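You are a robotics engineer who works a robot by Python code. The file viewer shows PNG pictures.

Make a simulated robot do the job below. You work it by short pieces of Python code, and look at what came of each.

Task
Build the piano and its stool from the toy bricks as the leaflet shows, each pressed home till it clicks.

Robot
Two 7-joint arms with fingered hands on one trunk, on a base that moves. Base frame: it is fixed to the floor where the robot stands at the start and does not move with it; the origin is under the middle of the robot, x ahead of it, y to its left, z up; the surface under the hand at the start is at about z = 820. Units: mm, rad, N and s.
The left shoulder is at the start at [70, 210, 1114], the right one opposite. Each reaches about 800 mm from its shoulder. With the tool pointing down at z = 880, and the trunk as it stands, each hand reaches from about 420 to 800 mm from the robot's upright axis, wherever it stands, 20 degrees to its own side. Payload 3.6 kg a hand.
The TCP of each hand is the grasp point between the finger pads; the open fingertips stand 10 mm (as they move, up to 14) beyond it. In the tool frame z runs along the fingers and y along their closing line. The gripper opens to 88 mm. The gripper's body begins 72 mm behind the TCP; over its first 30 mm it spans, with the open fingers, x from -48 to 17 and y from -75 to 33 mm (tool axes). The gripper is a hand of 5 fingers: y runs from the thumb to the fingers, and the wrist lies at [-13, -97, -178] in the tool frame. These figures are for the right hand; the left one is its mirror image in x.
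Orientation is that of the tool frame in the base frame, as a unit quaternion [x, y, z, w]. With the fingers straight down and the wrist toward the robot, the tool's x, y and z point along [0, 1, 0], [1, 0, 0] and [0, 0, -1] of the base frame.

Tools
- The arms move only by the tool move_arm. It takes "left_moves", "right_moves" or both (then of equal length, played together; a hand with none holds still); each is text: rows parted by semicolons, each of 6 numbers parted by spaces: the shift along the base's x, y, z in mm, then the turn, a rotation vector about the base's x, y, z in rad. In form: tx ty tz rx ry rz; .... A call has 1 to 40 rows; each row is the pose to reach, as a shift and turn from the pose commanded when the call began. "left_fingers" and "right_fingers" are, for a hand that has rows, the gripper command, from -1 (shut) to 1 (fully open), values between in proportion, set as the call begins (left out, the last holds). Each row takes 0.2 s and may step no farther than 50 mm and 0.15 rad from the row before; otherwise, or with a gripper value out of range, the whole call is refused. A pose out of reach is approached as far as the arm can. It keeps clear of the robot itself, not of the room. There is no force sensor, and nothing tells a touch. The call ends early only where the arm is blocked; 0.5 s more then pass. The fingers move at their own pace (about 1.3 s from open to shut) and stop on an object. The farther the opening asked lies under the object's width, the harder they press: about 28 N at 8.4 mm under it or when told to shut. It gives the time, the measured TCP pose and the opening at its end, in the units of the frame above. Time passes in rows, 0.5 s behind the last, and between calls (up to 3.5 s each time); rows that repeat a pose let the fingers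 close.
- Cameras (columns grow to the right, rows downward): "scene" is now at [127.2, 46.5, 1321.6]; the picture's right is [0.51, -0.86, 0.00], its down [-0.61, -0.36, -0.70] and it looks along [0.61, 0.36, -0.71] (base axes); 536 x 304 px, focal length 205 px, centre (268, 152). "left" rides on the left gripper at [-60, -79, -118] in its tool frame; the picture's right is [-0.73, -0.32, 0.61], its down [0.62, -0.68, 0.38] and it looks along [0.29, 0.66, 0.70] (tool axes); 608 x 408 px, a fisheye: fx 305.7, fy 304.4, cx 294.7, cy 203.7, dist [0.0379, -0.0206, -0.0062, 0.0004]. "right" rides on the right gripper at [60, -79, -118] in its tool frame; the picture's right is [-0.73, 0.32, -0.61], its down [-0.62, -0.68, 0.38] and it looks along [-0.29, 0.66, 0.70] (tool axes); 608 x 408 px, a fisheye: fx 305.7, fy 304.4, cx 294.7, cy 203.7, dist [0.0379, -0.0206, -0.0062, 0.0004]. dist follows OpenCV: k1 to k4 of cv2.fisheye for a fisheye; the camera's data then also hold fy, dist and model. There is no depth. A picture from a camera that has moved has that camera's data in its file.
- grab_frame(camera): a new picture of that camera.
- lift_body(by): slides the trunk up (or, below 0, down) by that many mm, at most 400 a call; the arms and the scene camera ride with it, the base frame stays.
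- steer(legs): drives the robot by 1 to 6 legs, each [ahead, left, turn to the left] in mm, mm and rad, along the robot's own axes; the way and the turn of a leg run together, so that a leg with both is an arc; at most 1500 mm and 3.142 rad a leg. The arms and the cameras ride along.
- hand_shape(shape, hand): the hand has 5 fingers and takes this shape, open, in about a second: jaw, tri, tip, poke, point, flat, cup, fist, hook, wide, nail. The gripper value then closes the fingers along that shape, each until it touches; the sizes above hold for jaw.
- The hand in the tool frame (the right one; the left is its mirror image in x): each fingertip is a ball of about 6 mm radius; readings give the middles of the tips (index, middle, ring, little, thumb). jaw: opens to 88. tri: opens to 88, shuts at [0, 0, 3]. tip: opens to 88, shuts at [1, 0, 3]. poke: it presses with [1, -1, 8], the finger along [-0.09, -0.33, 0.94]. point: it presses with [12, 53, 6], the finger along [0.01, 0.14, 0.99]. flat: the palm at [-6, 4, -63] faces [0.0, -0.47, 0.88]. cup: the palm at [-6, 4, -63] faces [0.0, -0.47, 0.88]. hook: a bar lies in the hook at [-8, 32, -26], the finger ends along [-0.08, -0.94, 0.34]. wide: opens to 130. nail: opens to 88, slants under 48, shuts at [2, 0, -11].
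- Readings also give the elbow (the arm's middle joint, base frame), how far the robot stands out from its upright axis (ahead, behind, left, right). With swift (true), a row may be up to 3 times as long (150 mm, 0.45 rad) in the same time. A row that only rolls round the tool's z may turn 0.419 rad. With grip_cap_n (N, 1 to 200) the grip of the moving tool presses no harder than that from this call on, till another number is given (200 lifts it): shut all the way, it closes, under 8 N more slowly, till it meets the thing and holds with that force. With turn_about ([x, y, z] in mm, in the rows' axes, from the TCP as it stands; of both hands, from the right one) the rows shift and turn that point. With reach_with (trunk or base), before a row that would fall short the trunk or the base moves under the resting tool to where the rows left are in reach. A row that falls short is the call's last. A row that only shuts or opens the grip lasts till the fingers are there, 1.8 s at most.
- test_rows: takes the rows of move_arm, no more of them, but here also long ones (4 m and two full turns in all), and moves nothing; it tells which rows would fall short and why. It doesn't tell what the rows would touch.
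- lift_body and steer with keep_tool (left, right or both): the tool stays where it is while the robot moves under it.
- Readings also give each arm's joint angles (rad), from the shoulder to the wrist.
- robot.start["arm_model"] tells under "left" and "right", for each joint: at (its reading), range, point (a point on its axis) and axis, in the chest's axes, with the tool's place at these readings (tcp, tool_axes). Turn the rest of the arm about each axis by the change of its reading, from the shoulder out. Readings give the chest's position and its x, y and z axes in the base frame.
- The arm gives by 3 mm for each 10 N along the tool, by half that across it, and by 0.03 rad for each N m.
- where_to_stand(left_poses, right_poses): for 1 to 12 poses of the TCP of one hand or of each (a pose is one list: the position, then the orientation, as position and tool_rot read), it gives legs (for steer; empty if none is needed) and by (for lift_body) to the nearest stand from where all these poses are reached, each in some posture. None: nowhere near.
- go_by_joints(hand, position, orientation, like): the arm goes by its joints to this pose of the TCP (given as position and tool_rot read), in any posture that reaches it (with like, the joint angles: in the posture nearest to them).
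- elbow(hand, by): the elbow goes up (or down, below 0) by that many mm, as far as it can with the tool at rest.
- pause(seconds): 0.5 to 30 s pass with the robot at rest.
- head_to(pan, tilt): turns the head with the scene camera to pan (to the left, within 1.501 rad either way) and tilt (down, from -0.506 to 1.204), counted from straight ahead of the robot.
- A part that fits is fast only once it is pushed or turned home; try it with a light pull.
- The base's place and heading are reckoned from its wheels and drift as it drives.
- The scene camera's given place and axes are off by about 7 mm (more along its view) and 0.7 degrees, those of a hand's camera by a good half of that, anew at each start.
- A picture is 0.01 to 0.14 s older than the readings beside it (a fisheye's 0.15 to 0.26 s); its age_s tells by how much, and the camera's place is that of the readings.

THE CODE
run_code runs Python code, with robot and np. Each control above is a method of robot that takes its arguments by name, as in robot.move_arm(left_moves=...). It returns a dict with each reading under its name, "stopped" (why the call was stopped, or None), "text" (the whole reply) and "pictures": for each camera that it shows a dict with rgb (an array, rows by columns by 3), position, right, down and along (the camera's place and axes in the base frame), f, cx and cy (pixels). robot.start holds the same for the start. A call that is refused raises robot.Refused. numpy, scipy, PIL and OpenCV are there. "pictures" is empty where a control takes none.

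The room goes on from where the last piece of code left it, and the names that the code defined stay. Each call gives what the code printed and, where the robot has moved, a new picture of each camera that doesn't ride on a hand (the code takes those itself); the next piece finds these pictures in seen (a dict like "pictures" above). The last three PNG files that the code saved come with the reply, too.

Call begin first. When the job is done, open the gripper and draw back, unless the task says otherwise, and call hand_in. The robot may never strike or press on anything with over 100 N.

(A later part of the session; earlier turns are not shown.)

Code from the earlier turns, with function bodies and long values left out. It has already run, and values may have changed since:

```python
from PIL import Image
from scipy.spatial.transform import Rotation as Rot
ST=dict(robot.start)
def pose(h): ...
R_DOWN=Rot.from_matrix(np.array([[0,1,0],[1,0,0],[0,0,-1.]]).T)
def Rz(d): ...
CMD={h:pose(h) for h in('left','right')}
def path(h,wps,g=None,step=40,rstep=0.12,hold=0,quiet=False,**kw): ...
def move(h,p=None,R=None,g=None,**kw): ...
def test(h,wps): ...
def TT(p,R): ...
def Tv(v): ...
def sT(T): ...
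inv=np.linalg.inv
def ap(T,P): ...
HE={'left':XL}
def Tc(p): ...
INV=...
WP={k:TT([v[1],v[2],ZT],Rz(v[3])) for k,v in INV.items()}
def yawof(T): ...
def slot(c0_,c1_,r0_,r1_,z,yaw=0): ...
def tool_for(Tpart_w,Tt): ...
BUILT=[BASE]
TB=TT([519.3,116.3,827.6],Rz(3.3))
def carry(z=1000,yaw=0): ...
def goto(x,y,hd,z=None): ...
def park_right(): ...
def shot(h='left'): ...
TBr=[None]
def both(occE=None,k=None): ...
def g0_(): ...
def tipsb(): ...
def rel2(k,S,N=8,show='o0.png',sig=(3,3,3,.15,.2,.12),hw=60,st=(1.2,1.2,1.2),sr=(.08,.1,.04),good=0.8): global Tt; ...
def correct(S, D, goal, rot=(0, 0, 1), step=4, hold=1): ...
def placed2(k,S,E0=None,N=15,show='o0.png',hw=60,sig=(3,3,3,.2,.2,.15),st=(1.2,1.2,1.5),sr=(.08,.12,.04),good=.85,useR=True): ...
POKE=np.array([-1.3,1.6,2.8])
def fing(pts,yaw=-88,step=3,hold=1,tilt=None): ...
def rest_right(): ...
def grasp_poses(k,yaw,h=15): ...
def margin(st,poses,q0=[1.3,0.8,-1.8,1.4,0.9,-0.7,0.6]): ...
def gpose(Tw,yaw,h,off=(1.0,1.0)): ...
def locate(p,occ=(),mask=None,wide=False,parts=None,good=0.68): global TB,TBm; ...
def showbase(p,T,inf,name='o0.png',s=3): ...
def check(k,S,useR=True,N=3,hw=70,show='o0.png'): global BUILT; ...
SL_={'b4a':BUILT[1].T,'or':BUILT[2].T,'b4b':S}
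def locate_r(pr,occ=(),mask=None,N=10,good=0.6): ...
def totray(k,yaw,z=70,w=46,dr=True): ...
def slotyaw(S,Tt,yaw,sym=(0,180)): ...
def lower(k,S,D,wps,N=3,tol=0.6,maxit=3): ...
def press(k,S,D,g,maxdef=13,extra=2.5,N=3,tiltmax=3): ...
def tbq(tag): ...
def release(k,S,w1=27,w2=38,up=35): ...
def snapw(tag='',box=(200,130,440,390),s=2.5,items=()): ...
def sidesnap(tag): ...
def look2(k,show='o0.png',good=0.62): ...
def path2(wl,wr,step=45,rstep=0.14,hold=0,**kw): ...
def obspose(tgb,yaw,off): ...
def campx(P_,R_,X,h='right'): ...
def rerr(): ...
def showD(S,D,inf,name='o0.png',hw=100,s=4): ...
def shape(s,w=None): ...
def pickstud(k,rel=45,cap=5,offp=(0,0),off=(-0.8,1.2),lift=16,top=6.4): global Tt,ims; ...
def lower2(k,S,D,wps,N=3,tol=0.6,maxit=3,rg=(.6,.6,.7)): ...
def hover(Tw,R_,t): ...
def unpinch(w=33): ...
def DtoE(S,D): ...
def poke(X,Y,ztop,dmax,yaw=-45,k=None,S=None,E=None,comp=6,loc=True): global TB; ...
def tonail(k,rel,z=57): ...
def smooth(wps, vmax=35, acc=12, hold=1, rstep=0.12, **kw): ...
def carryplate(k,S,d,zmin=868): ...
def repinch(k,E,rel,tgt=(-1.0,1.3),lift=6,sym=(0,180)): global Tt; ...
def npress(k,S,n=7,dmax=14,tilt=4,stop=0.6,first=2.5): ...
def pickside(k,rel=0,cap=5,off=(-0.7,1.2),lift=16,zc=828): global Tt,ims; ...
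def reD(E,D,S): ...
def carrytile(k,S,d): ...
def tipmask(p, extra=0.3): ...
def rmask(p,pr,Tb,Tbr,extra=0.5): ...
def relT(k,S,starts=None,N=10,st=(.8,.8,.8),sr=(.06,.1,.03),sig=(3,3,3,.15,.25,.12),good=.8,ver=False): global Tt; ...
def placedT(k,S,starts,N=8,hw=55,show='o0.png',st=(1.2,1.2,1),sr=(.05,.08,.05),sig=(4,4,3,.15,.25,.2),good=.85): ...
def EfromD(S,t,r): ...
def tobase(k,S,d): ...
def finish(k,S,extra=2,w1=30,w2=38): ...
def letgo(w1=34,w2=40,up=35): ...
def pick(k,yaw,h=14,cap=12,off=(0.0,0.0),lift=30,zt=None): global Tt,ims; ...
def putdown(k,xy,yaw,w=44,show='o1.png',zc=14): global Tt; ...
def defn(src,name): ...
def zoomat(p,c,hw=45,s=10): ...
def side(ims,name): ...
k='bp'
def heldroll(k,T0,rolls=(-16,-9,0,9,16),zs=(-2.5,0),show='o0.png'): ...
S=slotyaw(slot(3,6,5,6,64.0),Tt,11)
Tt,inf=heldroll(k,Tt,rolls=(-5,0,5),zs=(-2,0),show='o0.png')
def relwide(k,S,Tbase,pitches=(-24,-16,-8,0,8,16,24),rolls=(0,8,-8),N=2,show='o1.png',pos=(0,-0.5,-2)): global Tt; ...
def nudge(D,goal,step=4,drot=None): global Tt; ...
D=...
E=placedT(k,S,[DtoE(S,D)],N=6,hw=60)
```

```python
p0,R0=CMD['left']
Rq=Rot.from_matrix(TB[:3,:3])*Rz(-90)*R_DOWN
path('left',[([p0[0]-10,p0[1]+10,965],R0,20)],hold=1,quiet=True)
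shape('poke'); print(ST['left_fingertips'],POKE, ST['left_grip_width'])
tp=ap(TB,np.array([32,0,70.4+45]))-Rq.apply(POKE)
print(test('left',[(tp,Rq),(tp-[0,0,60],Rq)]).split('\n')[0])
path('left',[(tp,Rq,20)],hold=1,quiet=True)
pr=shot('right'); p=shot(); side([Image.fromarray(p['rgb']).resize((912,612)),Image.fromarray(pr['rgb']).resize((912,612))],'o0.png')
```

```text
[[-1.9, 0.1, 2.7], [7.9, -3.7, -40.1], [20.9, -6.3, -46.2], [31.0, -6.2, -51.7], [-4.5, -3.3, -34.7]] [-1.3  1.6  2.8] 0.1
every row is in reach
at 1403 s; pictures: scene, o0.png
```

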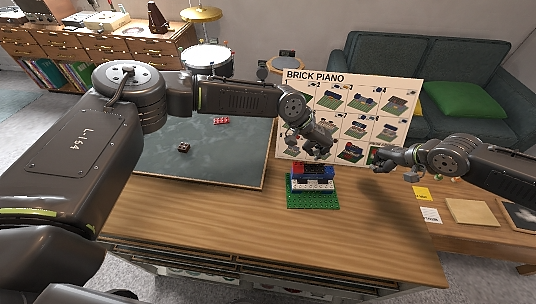

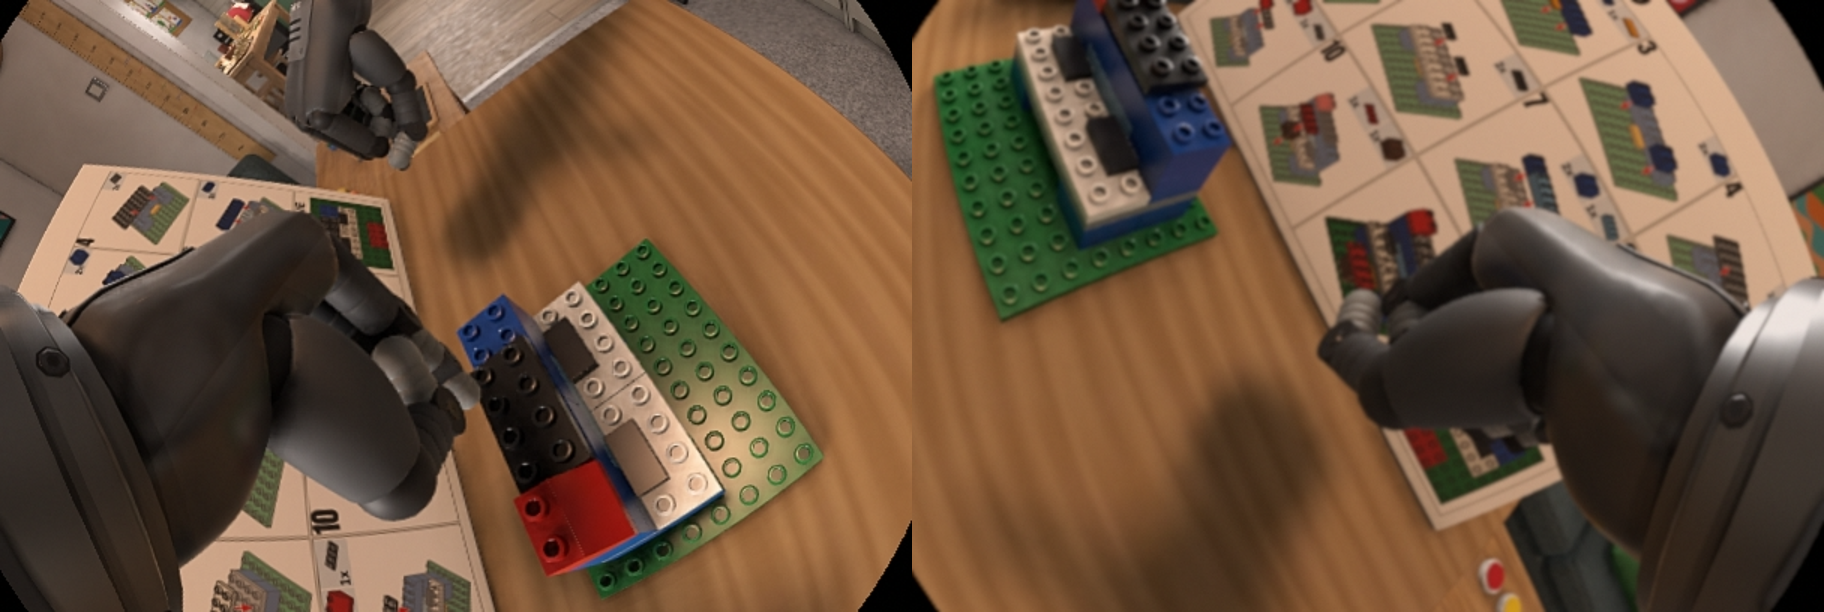

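```python
poke(32,0,64+3+6.4,12,yaw=-45,k=k,S=S,E=E,comp=3)
E=placedT(k,S,[S,S@Tv([0,0,2.5,0,0,0])],N=6,hw=60)
```

```text
poke 32 0 [(73.1, 2.1), (72.6, 5.6), (72.1, 9.1), (70.5, 10.4), (69.2, 10.7), (68.0, 10.8), (67.9, 11.9)]
placed bp [-0.04 -0.11  0.01] rot [ 0.01 -0.05  0.  ] inl 0.64 (0.69, 0.46) TB [545.66  98.68 829.84] 10.9
at 1415 s; pictures: scene, o0.png
```

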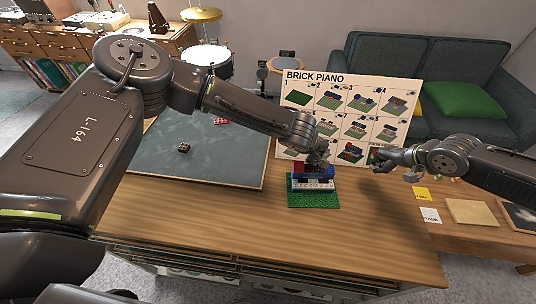

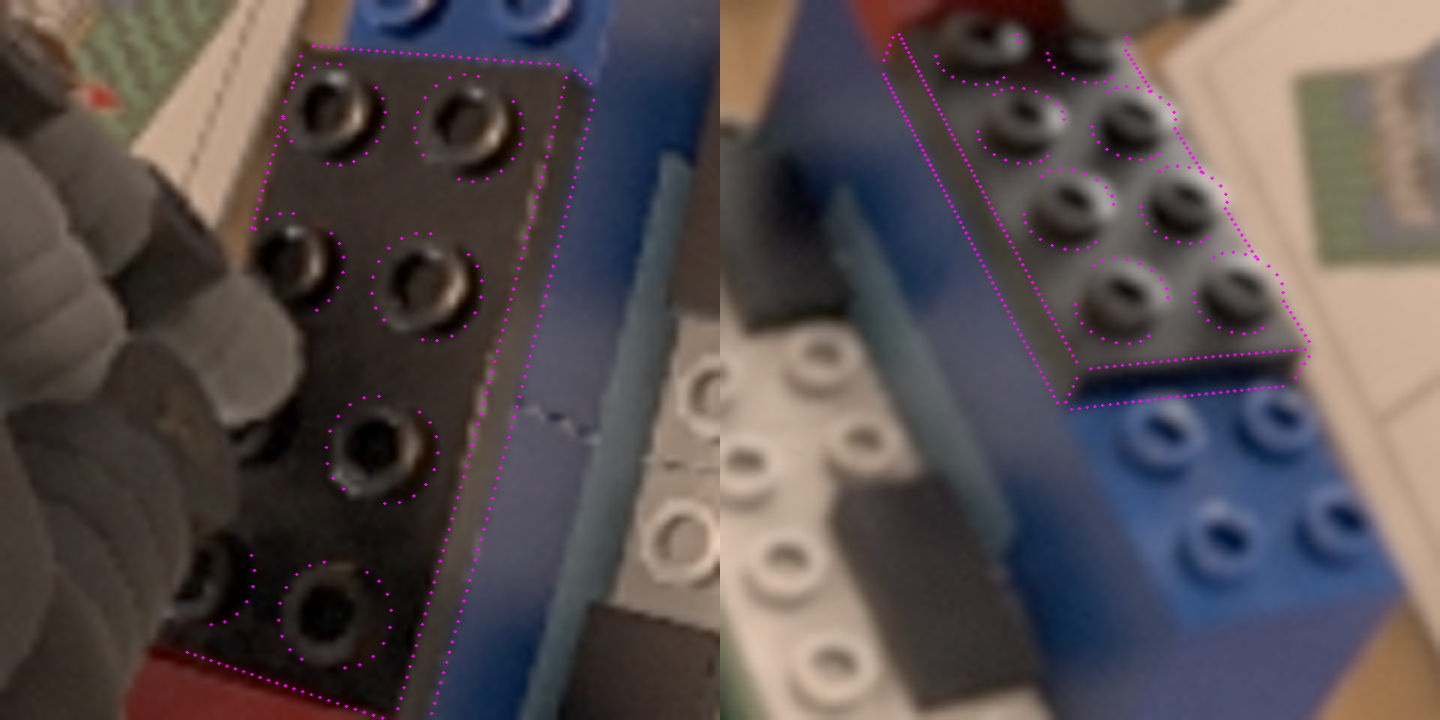

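```python
BUILT.append(INV[k][0].at(S)); SL_[k]=S
p0,R0=CMD['left']
path('left',[([p0[0]-10,p0[1],965],R0,20),([540,300,960],R0,40)],hold=1,quiet=True)
shape('tri',46)
k='brown'; c=WP[k][:3,3]; print(sT(WP[k]))
for yw in (-1,-46,-91):
    R_=Rz(yw)*R_DOWN; print(yw,test('left',[(c+[0,0,100],R_),(c+[0,0,5],R_)]).split('\n')[0])
print(ST['left_fingertips'])
```

```text
[612.73 569.96 828.01] rot [-0.17  0.18 -1.09]
-1 every row is in reach
-46 every row is in reach
-91 left hand would fall short: row 1, 2 (row 1: joint 5, 6 at its end (1 is at the shoulder); short by 9.0 mm and 0.035 rad; no clear posture reaches the last pose from here; it does with the base 100.0 mm ahead and 0.0 to the left; it does with the tool turned by [0.367, -0.384, 0.0] rad about the base axes; with reach_with the robot looks for a place from which the rows are in reach)
[[-7.1, 29.3, 3.9], [7.2, 29.2, 2.9], [21.1, -6.5, -46.4], [31.0, -6.0, -51.3], [0.0, -28.7, 3.0]]
at 1421 s; pictures: scene
```

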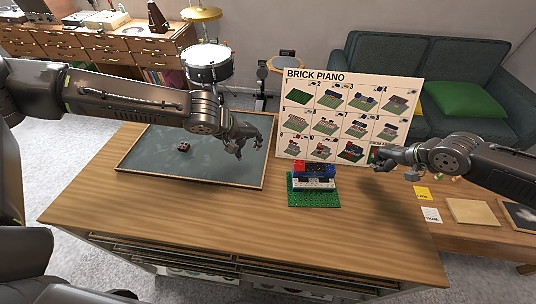

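```python
for yw,off in [(5,[-130,-95,125]),(20,[-120,-125,135]),(20,[-100,-140,135]),(35,[-85,-170,135])]:
    Pr,Rr=obspose([-48,0,15],yw,off); print(yw,Pr,ap(inv(TB),Pr),test('right',[(Pr,Rr)]).split('\n')[0][:150])
R_=Rz(-1)*R_DOWN
path('left',[(c+[0,0,115],R_,40),(c+[0,0,70],R_,20)],hold=1,quiet=True)
look2(k)
```

```text
5 [452.62 -58.25 852.38] [-121.32 -136.49   21.03] every row is in reach
20 [473.45 -64.73 862.38] [-102.21 -146.8    31.23] every row is in reach
20 [493.45 -79.73 862.38] [ -85.42 -165.32   31.4 ] every row is in reach
35 [512.82 -84.2  862.38] [ -67.24 -173.38   31.6 ] every row is in reach
brown [613.37 570.54 827.78] rot [-0.28  0.36 -1.59] 0.86
at 1425 s; pictures: scene, o0.png
```

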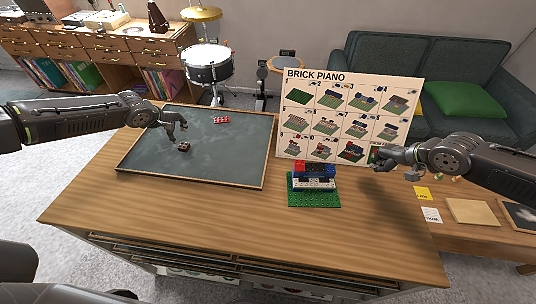

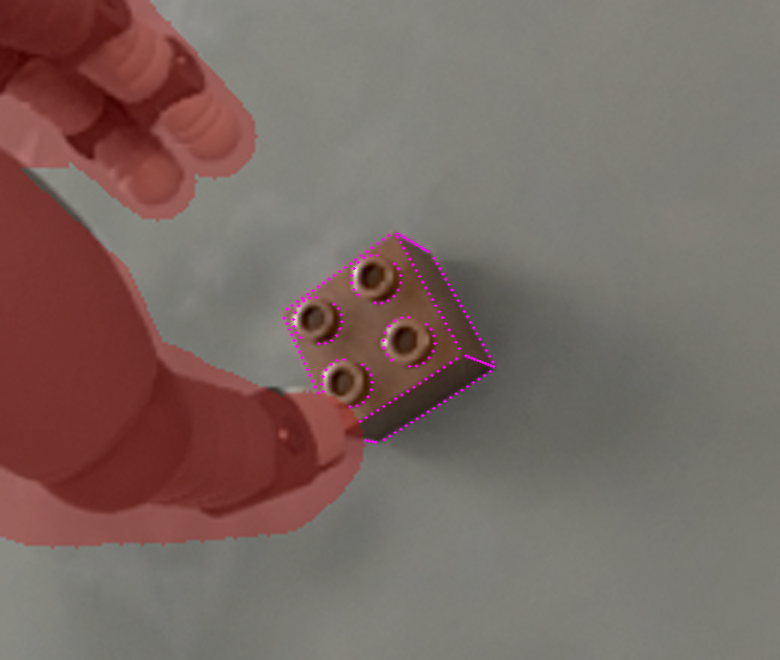

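```python
Pr,Rr=obspose([-48,0,15],20,[-120,-125,135])
path('right',[([505,-80,905],Rr,25),(Pr,Rr,20)],hold=1,quiet=True)
pick(k,yawof(WP[k]),h=17.5,cap=18,off=(0,0),zt=18)
```

```text
brown [612.88 570.48 826.89] rot [-0.31  0.39 -1.72] 190 0.82 0.23 [0.32 0.21 0.54]
brown [614.09 571.   827.15] rot [-0.36  0.42 -2.02] 171 0.81 0.25 [0.33 0.22 0.5 ]
in tool [ 0.56  1.19 18.35]
open 1429.5 46.4 [[-7.1, 29.3, 3.9], [7.2, 29.2, 2.9], [0.0, -30.7, 4.0]] z 844.9
shut 1431.4 24.3 [[-7.8, 18.5, 3.1], [7.9, 17.8, 3.1], [0.0, -19.0, 1.5]] z 844.8
lift 1432.9 24.2 [[-7.8, 18.5, 3.1], [7.9, 17.8, 3.1], [0.0, -19.0, 1.5]] z 874.8
held [ 1.65  0.7  16.6 ] rot [-178.75   -0.27   89.85] 106 0.86 0.18 [0.52 0.27 0.8  0.48 0.7  0.38] 24.2
at 1433 s; pictures: scene, o0.png
```

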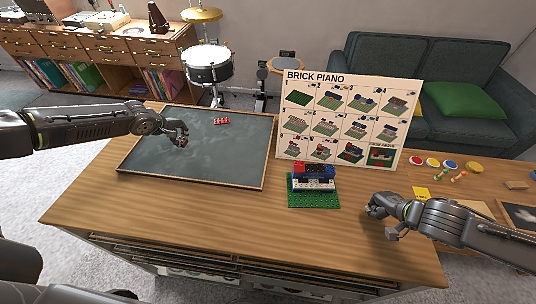

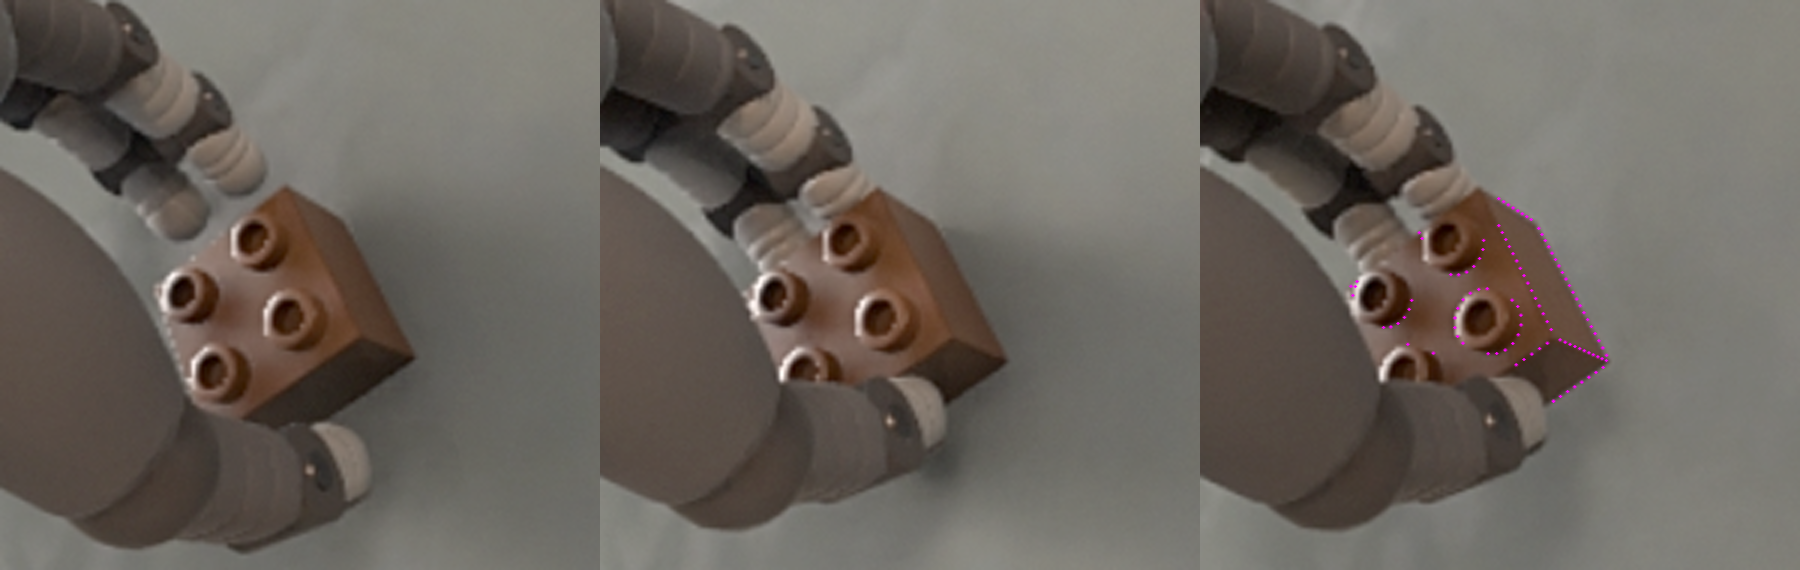

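```python
S=slotyaw(slot(4,5,0,1,0),Tt,-79,sym=(0,90,180,270)); print(sT(S))
P_,R_=tool_for(TB@TT([-3,0,28],np.eye(3))@S,Tt); R_=Rz(yawof(TT([0,0,0],R_*R_DOWN.inv())))*R_DOWN
p0,R0=CMD['left']; print(P_,yawof(TT([0,0,0],R_*R_DOWN.inv())))
wps=[([p0[0]-5,p0[1]-10,890],R0),([540,390,900],Rz(-50)*R_DOWN),([485,240,900],R_),([P_[0]-5,P_[1]+10,890],R_),(P_,R_)]
t=test('left',wps+[(P_-[0,0,40],R_)]).split('\n')[0]; print(t)
if 'every' in t:
    smooth(wps,vmax=40); print(ST['left_joint angles'],ST['left_grip_width'])
    p=shot(); Tb,infb=locate(p,occ=[INV[k][0].at(inv(HE['left'])@Tt)],wide=True); print(infb['inl'],TB[:3,3])
    Tt[2,3]-=0.5; TBr[0]=np.eye(4)
    D,inf=rel2(k,S)
    pr=shot('right'); side([Image.fromarray(p['rgb']).resize((912,612)),Image.fromarray(pr['rgb']).resize((912,612))],'o1.png')
```

```text
[-48.   0.   0.] rot [  0.   0. -90.]
[494.65  89.68 875.05] -79.22002035815507
every row is in reach
[1.583, 0.307, -2.056, 1.707, 1.468, -0.442, 0.065] 23.1
0.6665013509843729 [545.43  99.89 828.3 ]
rel [-2.41  0.13 31.4 ] rot [ 0.07 -0.6  -4.23] | in hand [ 1.62 -0.12 14.96] | inl 0.71 (0.67 0.56) w 23.1 TB [545.41  99.9  828.3 ] t 1438.1
at 1438 s; pictures: scene, o0.png, o1.png
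```

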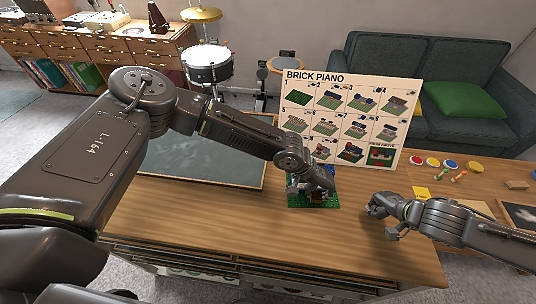

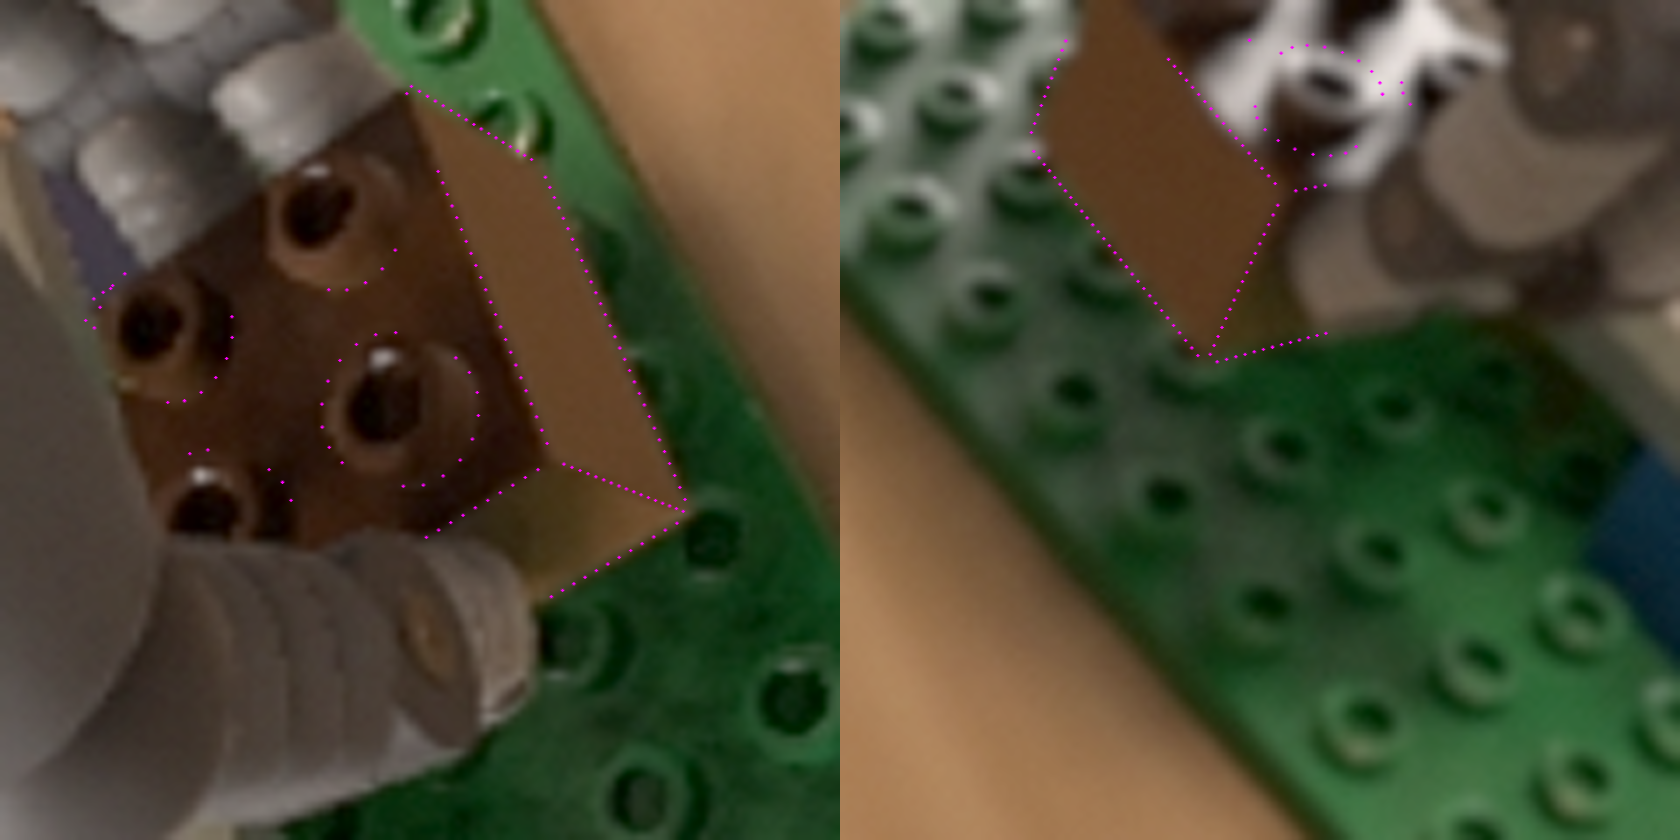

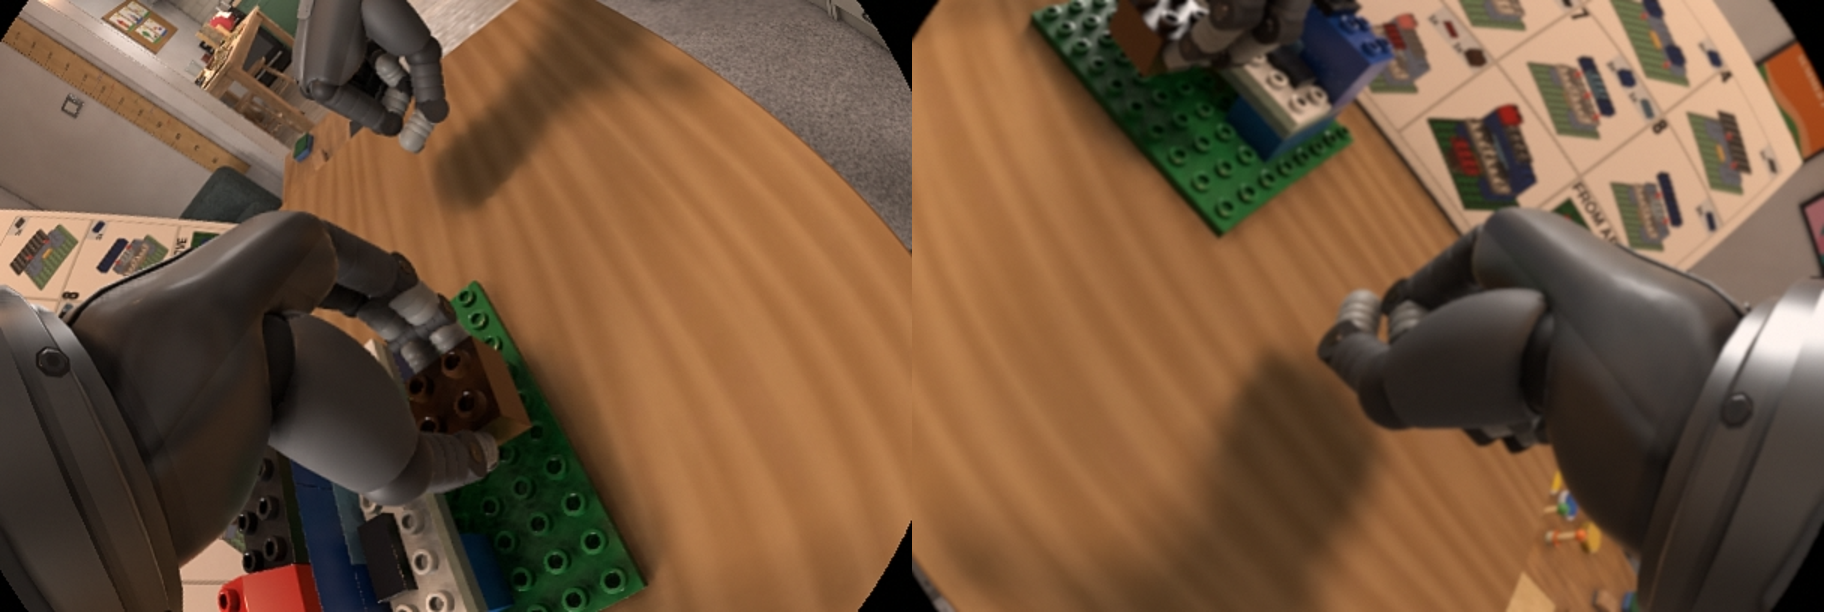

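```python
D,inf=lower2(k,S,D,[(0,0,16),(0,0,9),(0.2,0,6)],rg=(.5,.5,.8))
print(pose('left')[0]-CMD['left'][0], ST['left_fingertips'])
D,inf=rel2(k,S)
p=shot(); pr=shot('right'); side([Image.fromarray(pr['rgb']).crop((100,0,360,170)).resize((1300,850),Image.BICUBIC)],'o1.png')
```

```text
rel [-1.07  0.71 17.07] rot [-0.35 -0.63  2.25] | in hand [ 0.89 -0.25 15.18] | inl 0.68 (0.63 0.52) w 23.0 TB [545.85  99.49 827.07] t 1439.3
rel [-0.22  0.02  9.09] rot [ 0.16 -0.35  0.78] | in hand [ 0.86 -0.4  15.16] | inl 0.67 (0.64 0.51) w 23.0 TB [546.07  99.31 826.98] t 1440.4
rel [-0.08  0.12  6.17] rot [ 0.03 -0.23  0.24] | in hand [ 0.91 -0.22 15.24] | inl 0.65 (0.65 0.50) w 23.0 TB [546.46  99.   826.65] t 1441.3
[-2.12  2.06  0.43] [[-7.2, 17.9, 2.6], [5.4, 18.3, 2.6], [21.4, -4.0, -54.9], [31.1, -3.9, -59.3], [-0.2, -20.8, 2.9]]
rel [-0.06  0.12  6.14] rot [ 0.09 -0.14  0.27] | in hand [ 0.89 -0.28 15.19] | inl 0.66 (0.65 0.50) w 23.0 TB [546.43  99.05 826.83] t 1441.3
at 1441 s; pictures: scene, o0.png, o1.png
```

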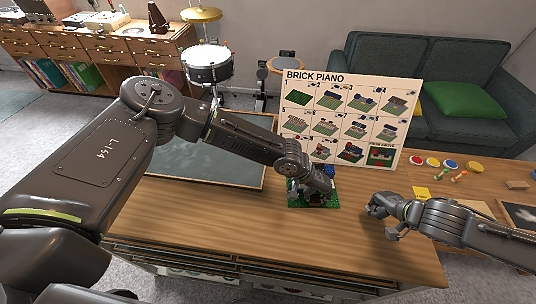

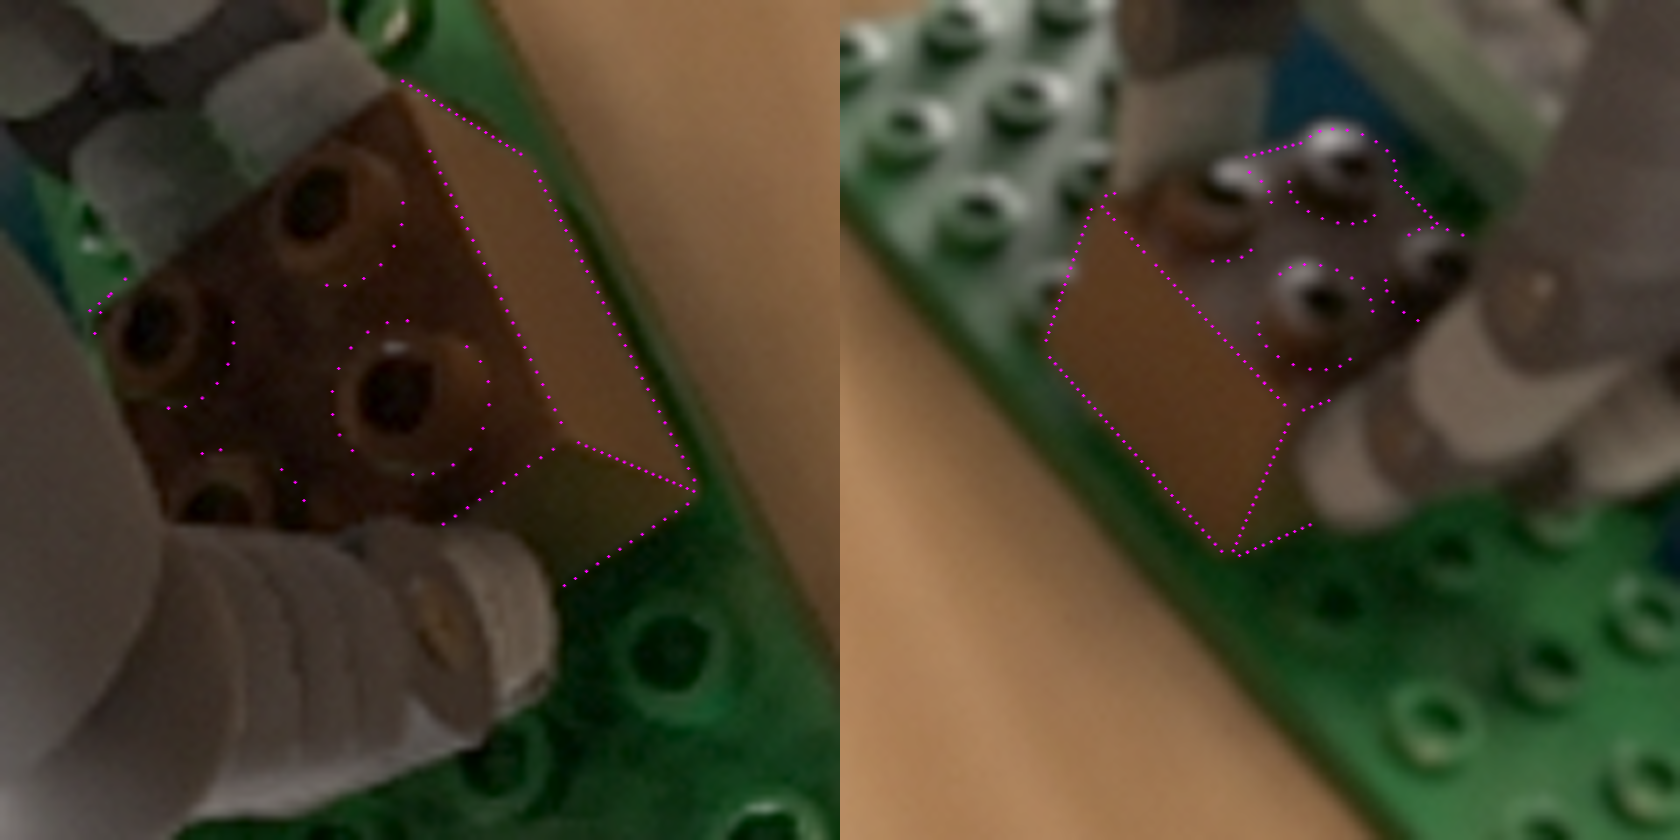

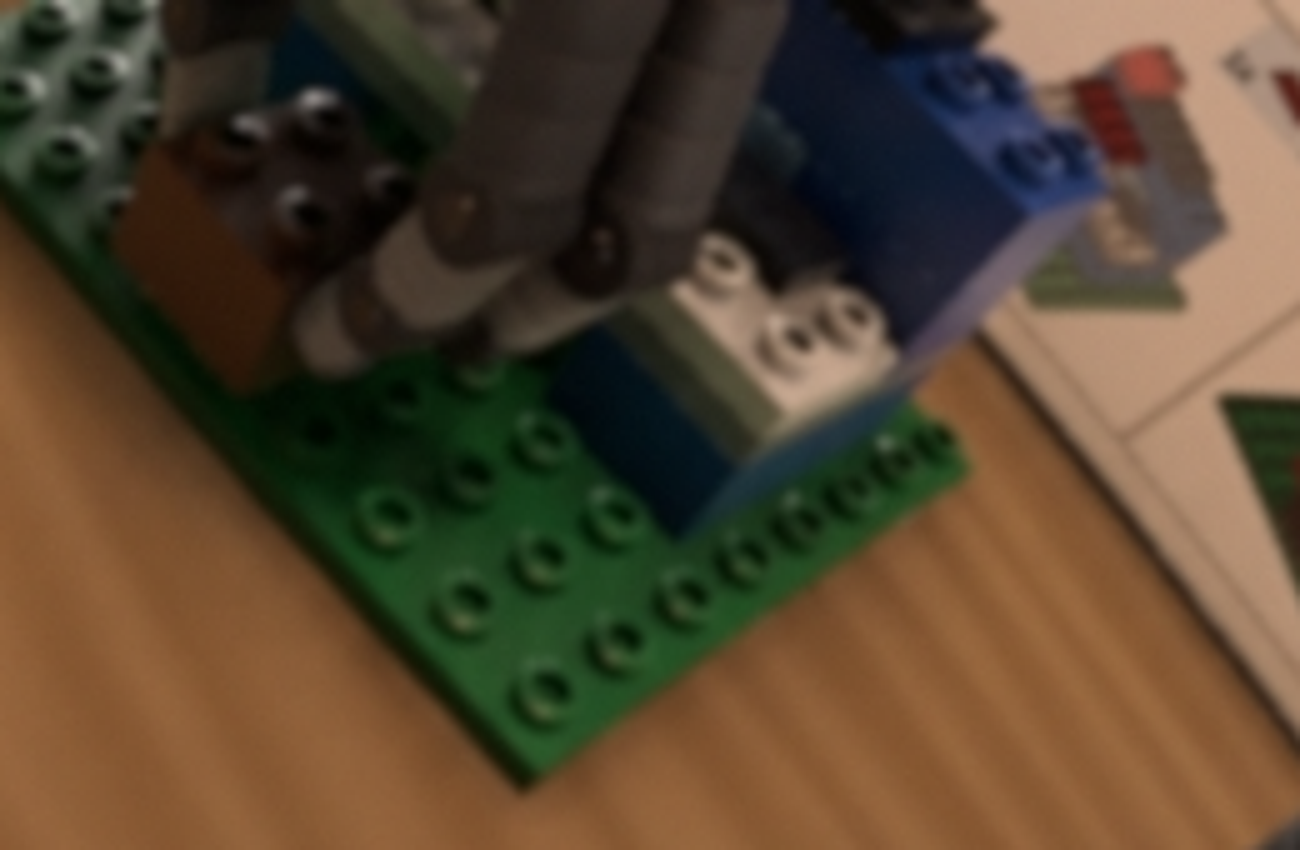

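```python
correct(S,D,(0.15,0.1,3.3),rot=(0,0,.6),step=2); D,inf=rel2(k,S,show=None,N=5,good=.72)
if D[2,3]>3.9 and np.abs(D[:2,3]).max()>0.6:
    correct(S,D,(0.15,0.1,3.2),rot=(0,0,.6),step=2); D,inf=rel2(k,S,show=None,N=5,good=.72)
if D[2,3]<3.9 or np.abs(D[:2,3]).max()<0.6:
    D,inf=npress(k,S,dmax=9,n=6)
D,inf=rel2(k,S); print(ST['left_fingertips'])
```

```text
rel [-0.06 -0.36  4.14] rot [-0.48 -1.17  2.19] | in hand [ 0.9  -0.29 15.07] | inl 0.65 (0.64 0.49) w 23.4 TB [546.55  99.43 825.88] t 1441.9
rel [ 0.34 -0.13  3.19] rot [0.15 0.27 1.03] | in hand [ 0.74 -0.66 14.57] | inl 0.63 (0.68 0.49) w 23.1 TB [545.97  99.73 825.38] t 1442.7
   defl 2.3
rel [ 0.29 -0.21  2.94] rot [-0.22 -1.08  0.71] | in hand [ 1.27 -0.35 14.21] | inl 0.64 (0.65 0.49) w 23.2 TB [546.57  99.67 823.38] t 1443.8
   defl 3.9
rel [ 0.48 -0.39  1.23] rot [-0.63 -1.99  0.56] | in hand [ 1.51 -0.11 14.26] | inl 0.53 (0.63 0.49) w 23.2 TB [546.64  99.7  822.6 ] t 1444.4
   defl 3.3
rel [ 0.39 -0.32 -0.15] rot [-0.76 -1.09  0.82] | in hand [ 1.49 -0.41 13.79] | inl 0.48 (0.65 0.48) w 23.3 TB [546.66  99.9  821.75] t 1445.3
   defl 5.1
rel [ 0.34 -0.28 -0.12] rot [-0.87 -0.92  0.84] | in hand [ 1.41 -0.49 13.71] | inl 0.48 (0.64 0.48) w 23.3 TB [546.63  99.93 821.83] t 1445.3
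[[-7.2, 17.9, 2.6], [7.9, 17.4, 2.5], [21.4, -4.0, -54.9], [31.1, -3.9, -59.3], [-0.3, -21.4, 2.3]]
at 1445 s; pictures: scene, o0.png
```

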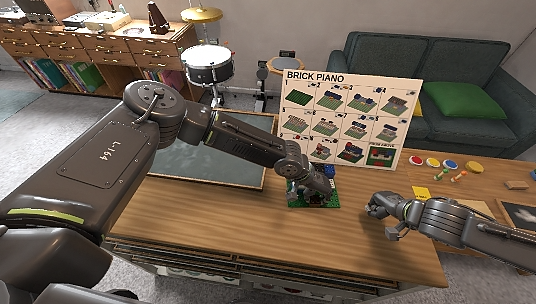

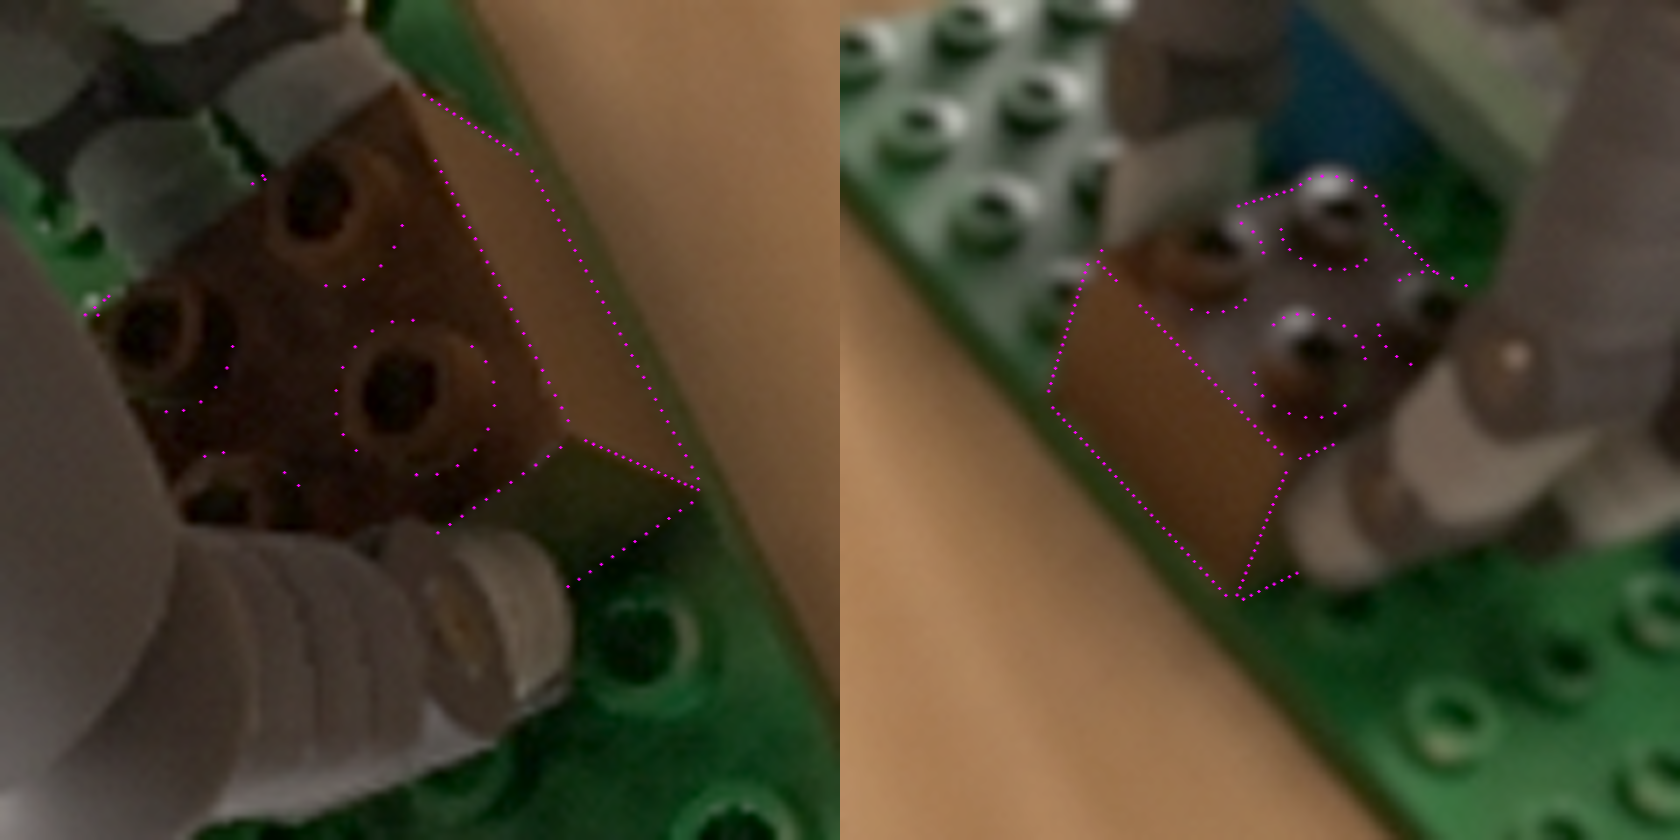

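```python
finish(k,S,extra=2.5,w1=32,w2=42)
E=check(k,S)
print(list(SL_.keys()), CMD['left'][0])
```

```text
last defl 7.1
placed brown [-0.2   0.01  0.04] rot [ 0.   -0.11  0.32] inl 0.50 (0.7, 0.53) TB [547.11  98.76 827.63] 10.9
['b4a', 'or', 'b4b', 'b2a', 'b2b', 'g1', 'g2', 'w1', 'w2', 't1', 't2', 'b2c', 'lb', 'b2d', 'b4c', 'b4d', 'sl', 'bp', 'brown'] [498.81  89.77 876.7 ]
at 1451 s; pictures: scene, o0.png
```

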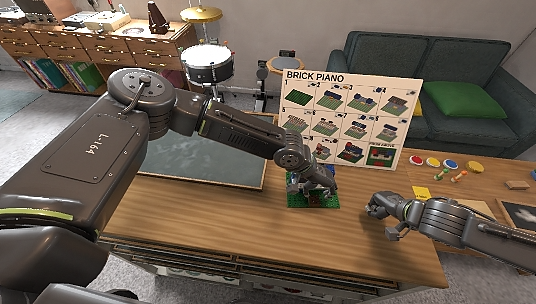

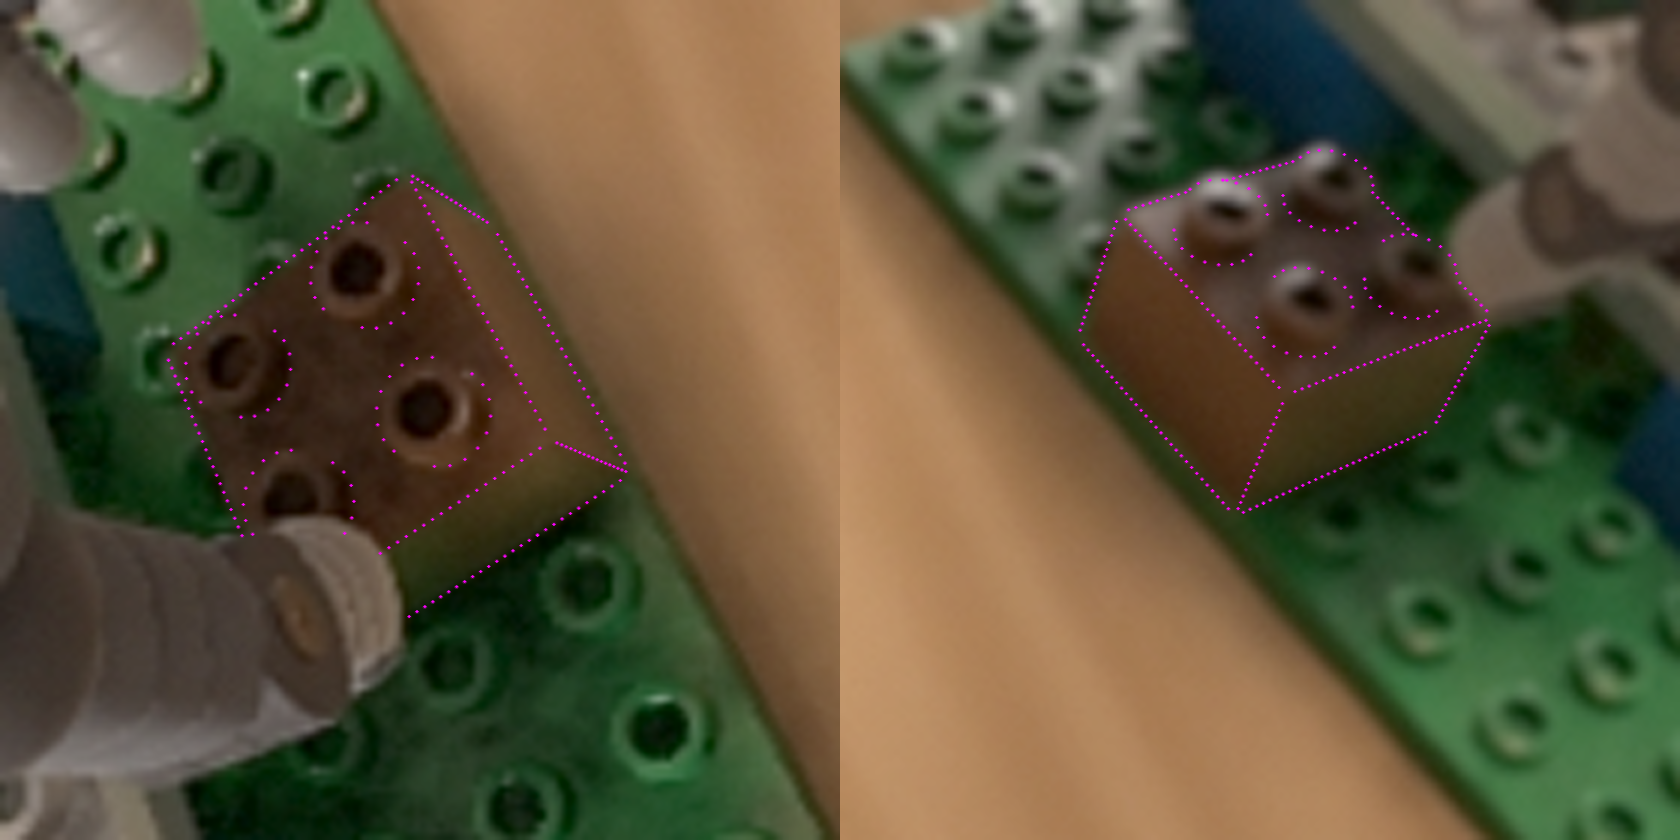

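```python
p0,R0=CMD['left']
path('left',[([p0[0]-12,p0[1],930],R0,15),([490,200,950],R0,30),([560,380,950],Rz(-20)*R_DOWN,40)],hold=1,quiet=True)
shape('nail',42)
k='rp'; c=WP[k][:3,3]; print(sT(WP[k]))
for yw in (22,-23,67):
    R_=Rz(yw)*R_DOWN; print(yw,test('left',[([650,450,930],R_),([c[0],c[1],900],R_),([c[0],c[1],820],R_)]).split('\n')[0])
print({a:v for a,v in ST.items() if 'chest' in a or 'base' in a or 'stand' in a})
```

```text
[794.98 492.39 827.5 ] rot [ 0.   0.  21.9]
22 left hand would fall short: row 3 (row 3: the arm is stretched; short by 72.0 mm and 0.0 rad; the last pose is in reach with the trunk moved by -100.0 mm; with reach_with the robot looks for a place from which the rows are in reach)
-23 left hand would fall short: row 2, 3 (row 2: the arm is stretched; short by 26.0 mm and 0.0 rad; no clear posture reaches the last pose from here; it does with the base 100.0 mm ahead and 0.0 to the left; with reach_with the robot looks for a place from which the rows are in reach)
67 left hand would fall short: row 3, 4 (row 3: the arm is stretched; short by 40.0 mm and 0.0 rad; no clear posture reaches the last pose from here; it does with the base 100.0 mm ahead and 0.0 to the left and the trunk moved by -150.0; with reach_with the robot looks for a place from which the rows are in reach)
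{'stands out': [568.0, 267.0, 542.0, 562.0], 'chest position': [46.7, 163.3, 1195.8], 'chest axes': [[1.0, -0.0031, -0.0023], [0.0031, 1.0, 0.0001], [0.0023, -0.0001, 1.0]]}
at 1459 s; pictures: scene
```

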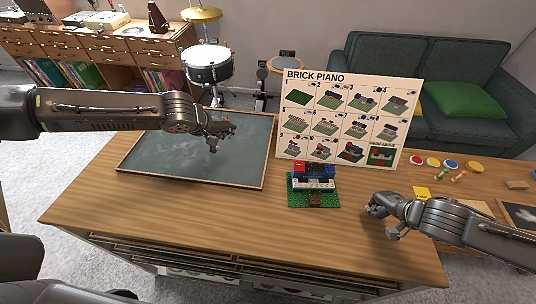

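```python
sp=ap(TB,np.array([-48,0,19.2]))
poses=[([c[0],c[1],820],Rz(22)*R_DOWN),([c[0],c[1],900],Rz(22)*R_DOWN),([600,380,890],Rz(15)*R_DOWN),(sp+[0,0,40],Rz(11)*R_DOWN),(sp,Rz(11)*R_DOWN),(sp,Rz(-34)*R_DOWN),(sp-[0,0,10],Rz(-79)*R_DOWN),(sp+[0,0,80],Rz(-34)*R_DOWN)]
for st in [(45,164,0,1190),(45,164,0,1130),(45,164,0,1100),(50,200,0,1130),(50,200,0,1160),(50,230,0,1160),(50,230,0,1140),(50,164,5,1130)]:
    print(st,margin(st,poses))
print(ST['left_elbow'] if 'left_elbow' in ST else [a for a in ST if 'elbow' in a])
```

```text
(45, 164, 0, 1190) [-32, -2, np.float64(0.25), np.float64(0.15), np.float64(0.12), np.float64(0.34), np.float64(0.62), np.float64(0.35)]
(45, 164, 0, 1130) [-8, np.float64(0.43), np.float64(0.22), np.float64(0.19), np.float64(0.16), np.float64(0.34), np.float64(0.57), np.float64(0.37)]
(45, 164, 0, 1100) [np.float64(0.16), np.float64(0.43), np.float64(0.21), np.float64(0.21), np.float64(0.18), np.float64(0.35), np.float64(0.55), np.float64(0.38)]
(50, 200, 0, 1130) [np.float64(0.34), np.float64(0.42), np.float64(0.2), np.float64(0.17), np.float64(0.14), np.float64(0.34), np.float64(0.56), np.float64(0.37)]
(50, 200, 0, 1160) [-5, np.float64(0.47), np.float64(0.21), np.float64(0.15), np.float64(0.12), np.float64(0.33), np.float64(0.58), np.float64(0.36)]
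(50, 230, 0, 1160) [-2, np.float64(0.44), np.float64(0.2), np.float64(0.13), np.float64(0.11), np.float64(0.33), np.float64(0.58), np.float64(0.35)]
(50, 230, 0, 1140) [np.float64(0.34), np.float64(0.41), np.float64(0.2), np.float64(0.14), np.float64(0.12), np.float64(0.33), np.float64(0.56), np.float64(0.36)]
(50, 164, 5, 1130) [-23, -8, np.float64(0.25), np.float64(0.19), np.float64(0.16), np.float64(0.36), np.float64(0.56), np.float64(0.39)]
[281.3, 633.3, 1224.1]
at 1459 s; pictures: none, as the robot has not moved
```

```python
p0,R0=CMD['right']; move('right',p0+[-10,-50,80],step=25,quiet=True); park_right()
carry(1040,0)
goto(47,200,0,1128)
print(pose('right')[0])
c=WP[k][:3,3]; R_=Rz(22)*R_DOWN
print(test('left',[([650,450,930],R_),([c[0],c[1],900],R_),([c[0],c[1],818],R_)]).split('\n')[0])
```

```text
stand [ 47.1 200.9  -0.2] [47.6, 199.1, 1127.2] left [506.8 458.8 975. ] [2.065, 1.295, -2.016, 2.297, 1.119, -1.168, 1.11]
[ 443.8  -83.5 1001.8]
every row is in reach
at 1468 s; pictures: scene
```

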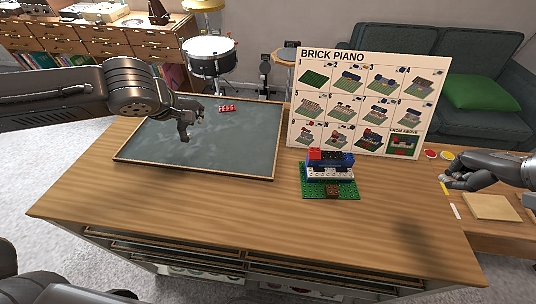

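```python
Pr,Rr=obspose([-42,0,32],35,[-85,-170,130]); t=test('right',[([490,-90,930],Rr),(Pr,Rr)]).split('\n')[0]; print(Pr,t)
if 'every' in t: path('right',[([490,-90,930],Rr,30),(Pr,Rr,20)],hold=1,quiet=True)
path('left',[([650,460,935],Rz(22)*R_DOWN,35)],hold=0,quiet=True)
tonail(k,0)
TBr[0]=np.eye(4); pr=shot('right'); Tbr,infr=locate_r(pr,N=20); print(infr['inl'],sT(Tc(pr)@Tbr),sT(TB))
Image.fromarray(pr['rgb']).resize((1216,816),Image.BICUBIC).save('o1.png')
```

```text
[520.2  -83.18 871.86] every row is in reach
rp [789.06 494.12 829.34] rot [ 0.03 -0.06 22.65] 0.75
0.7166736328458265 [544.82 104.22 830.35] rot [ 0.14 -0.32 10.83] [547.11  98.76 827.63] rot [ 0.34  0.32 10.9 ]
at 1474 s; pictures: scene, o0.png, o1.png
```

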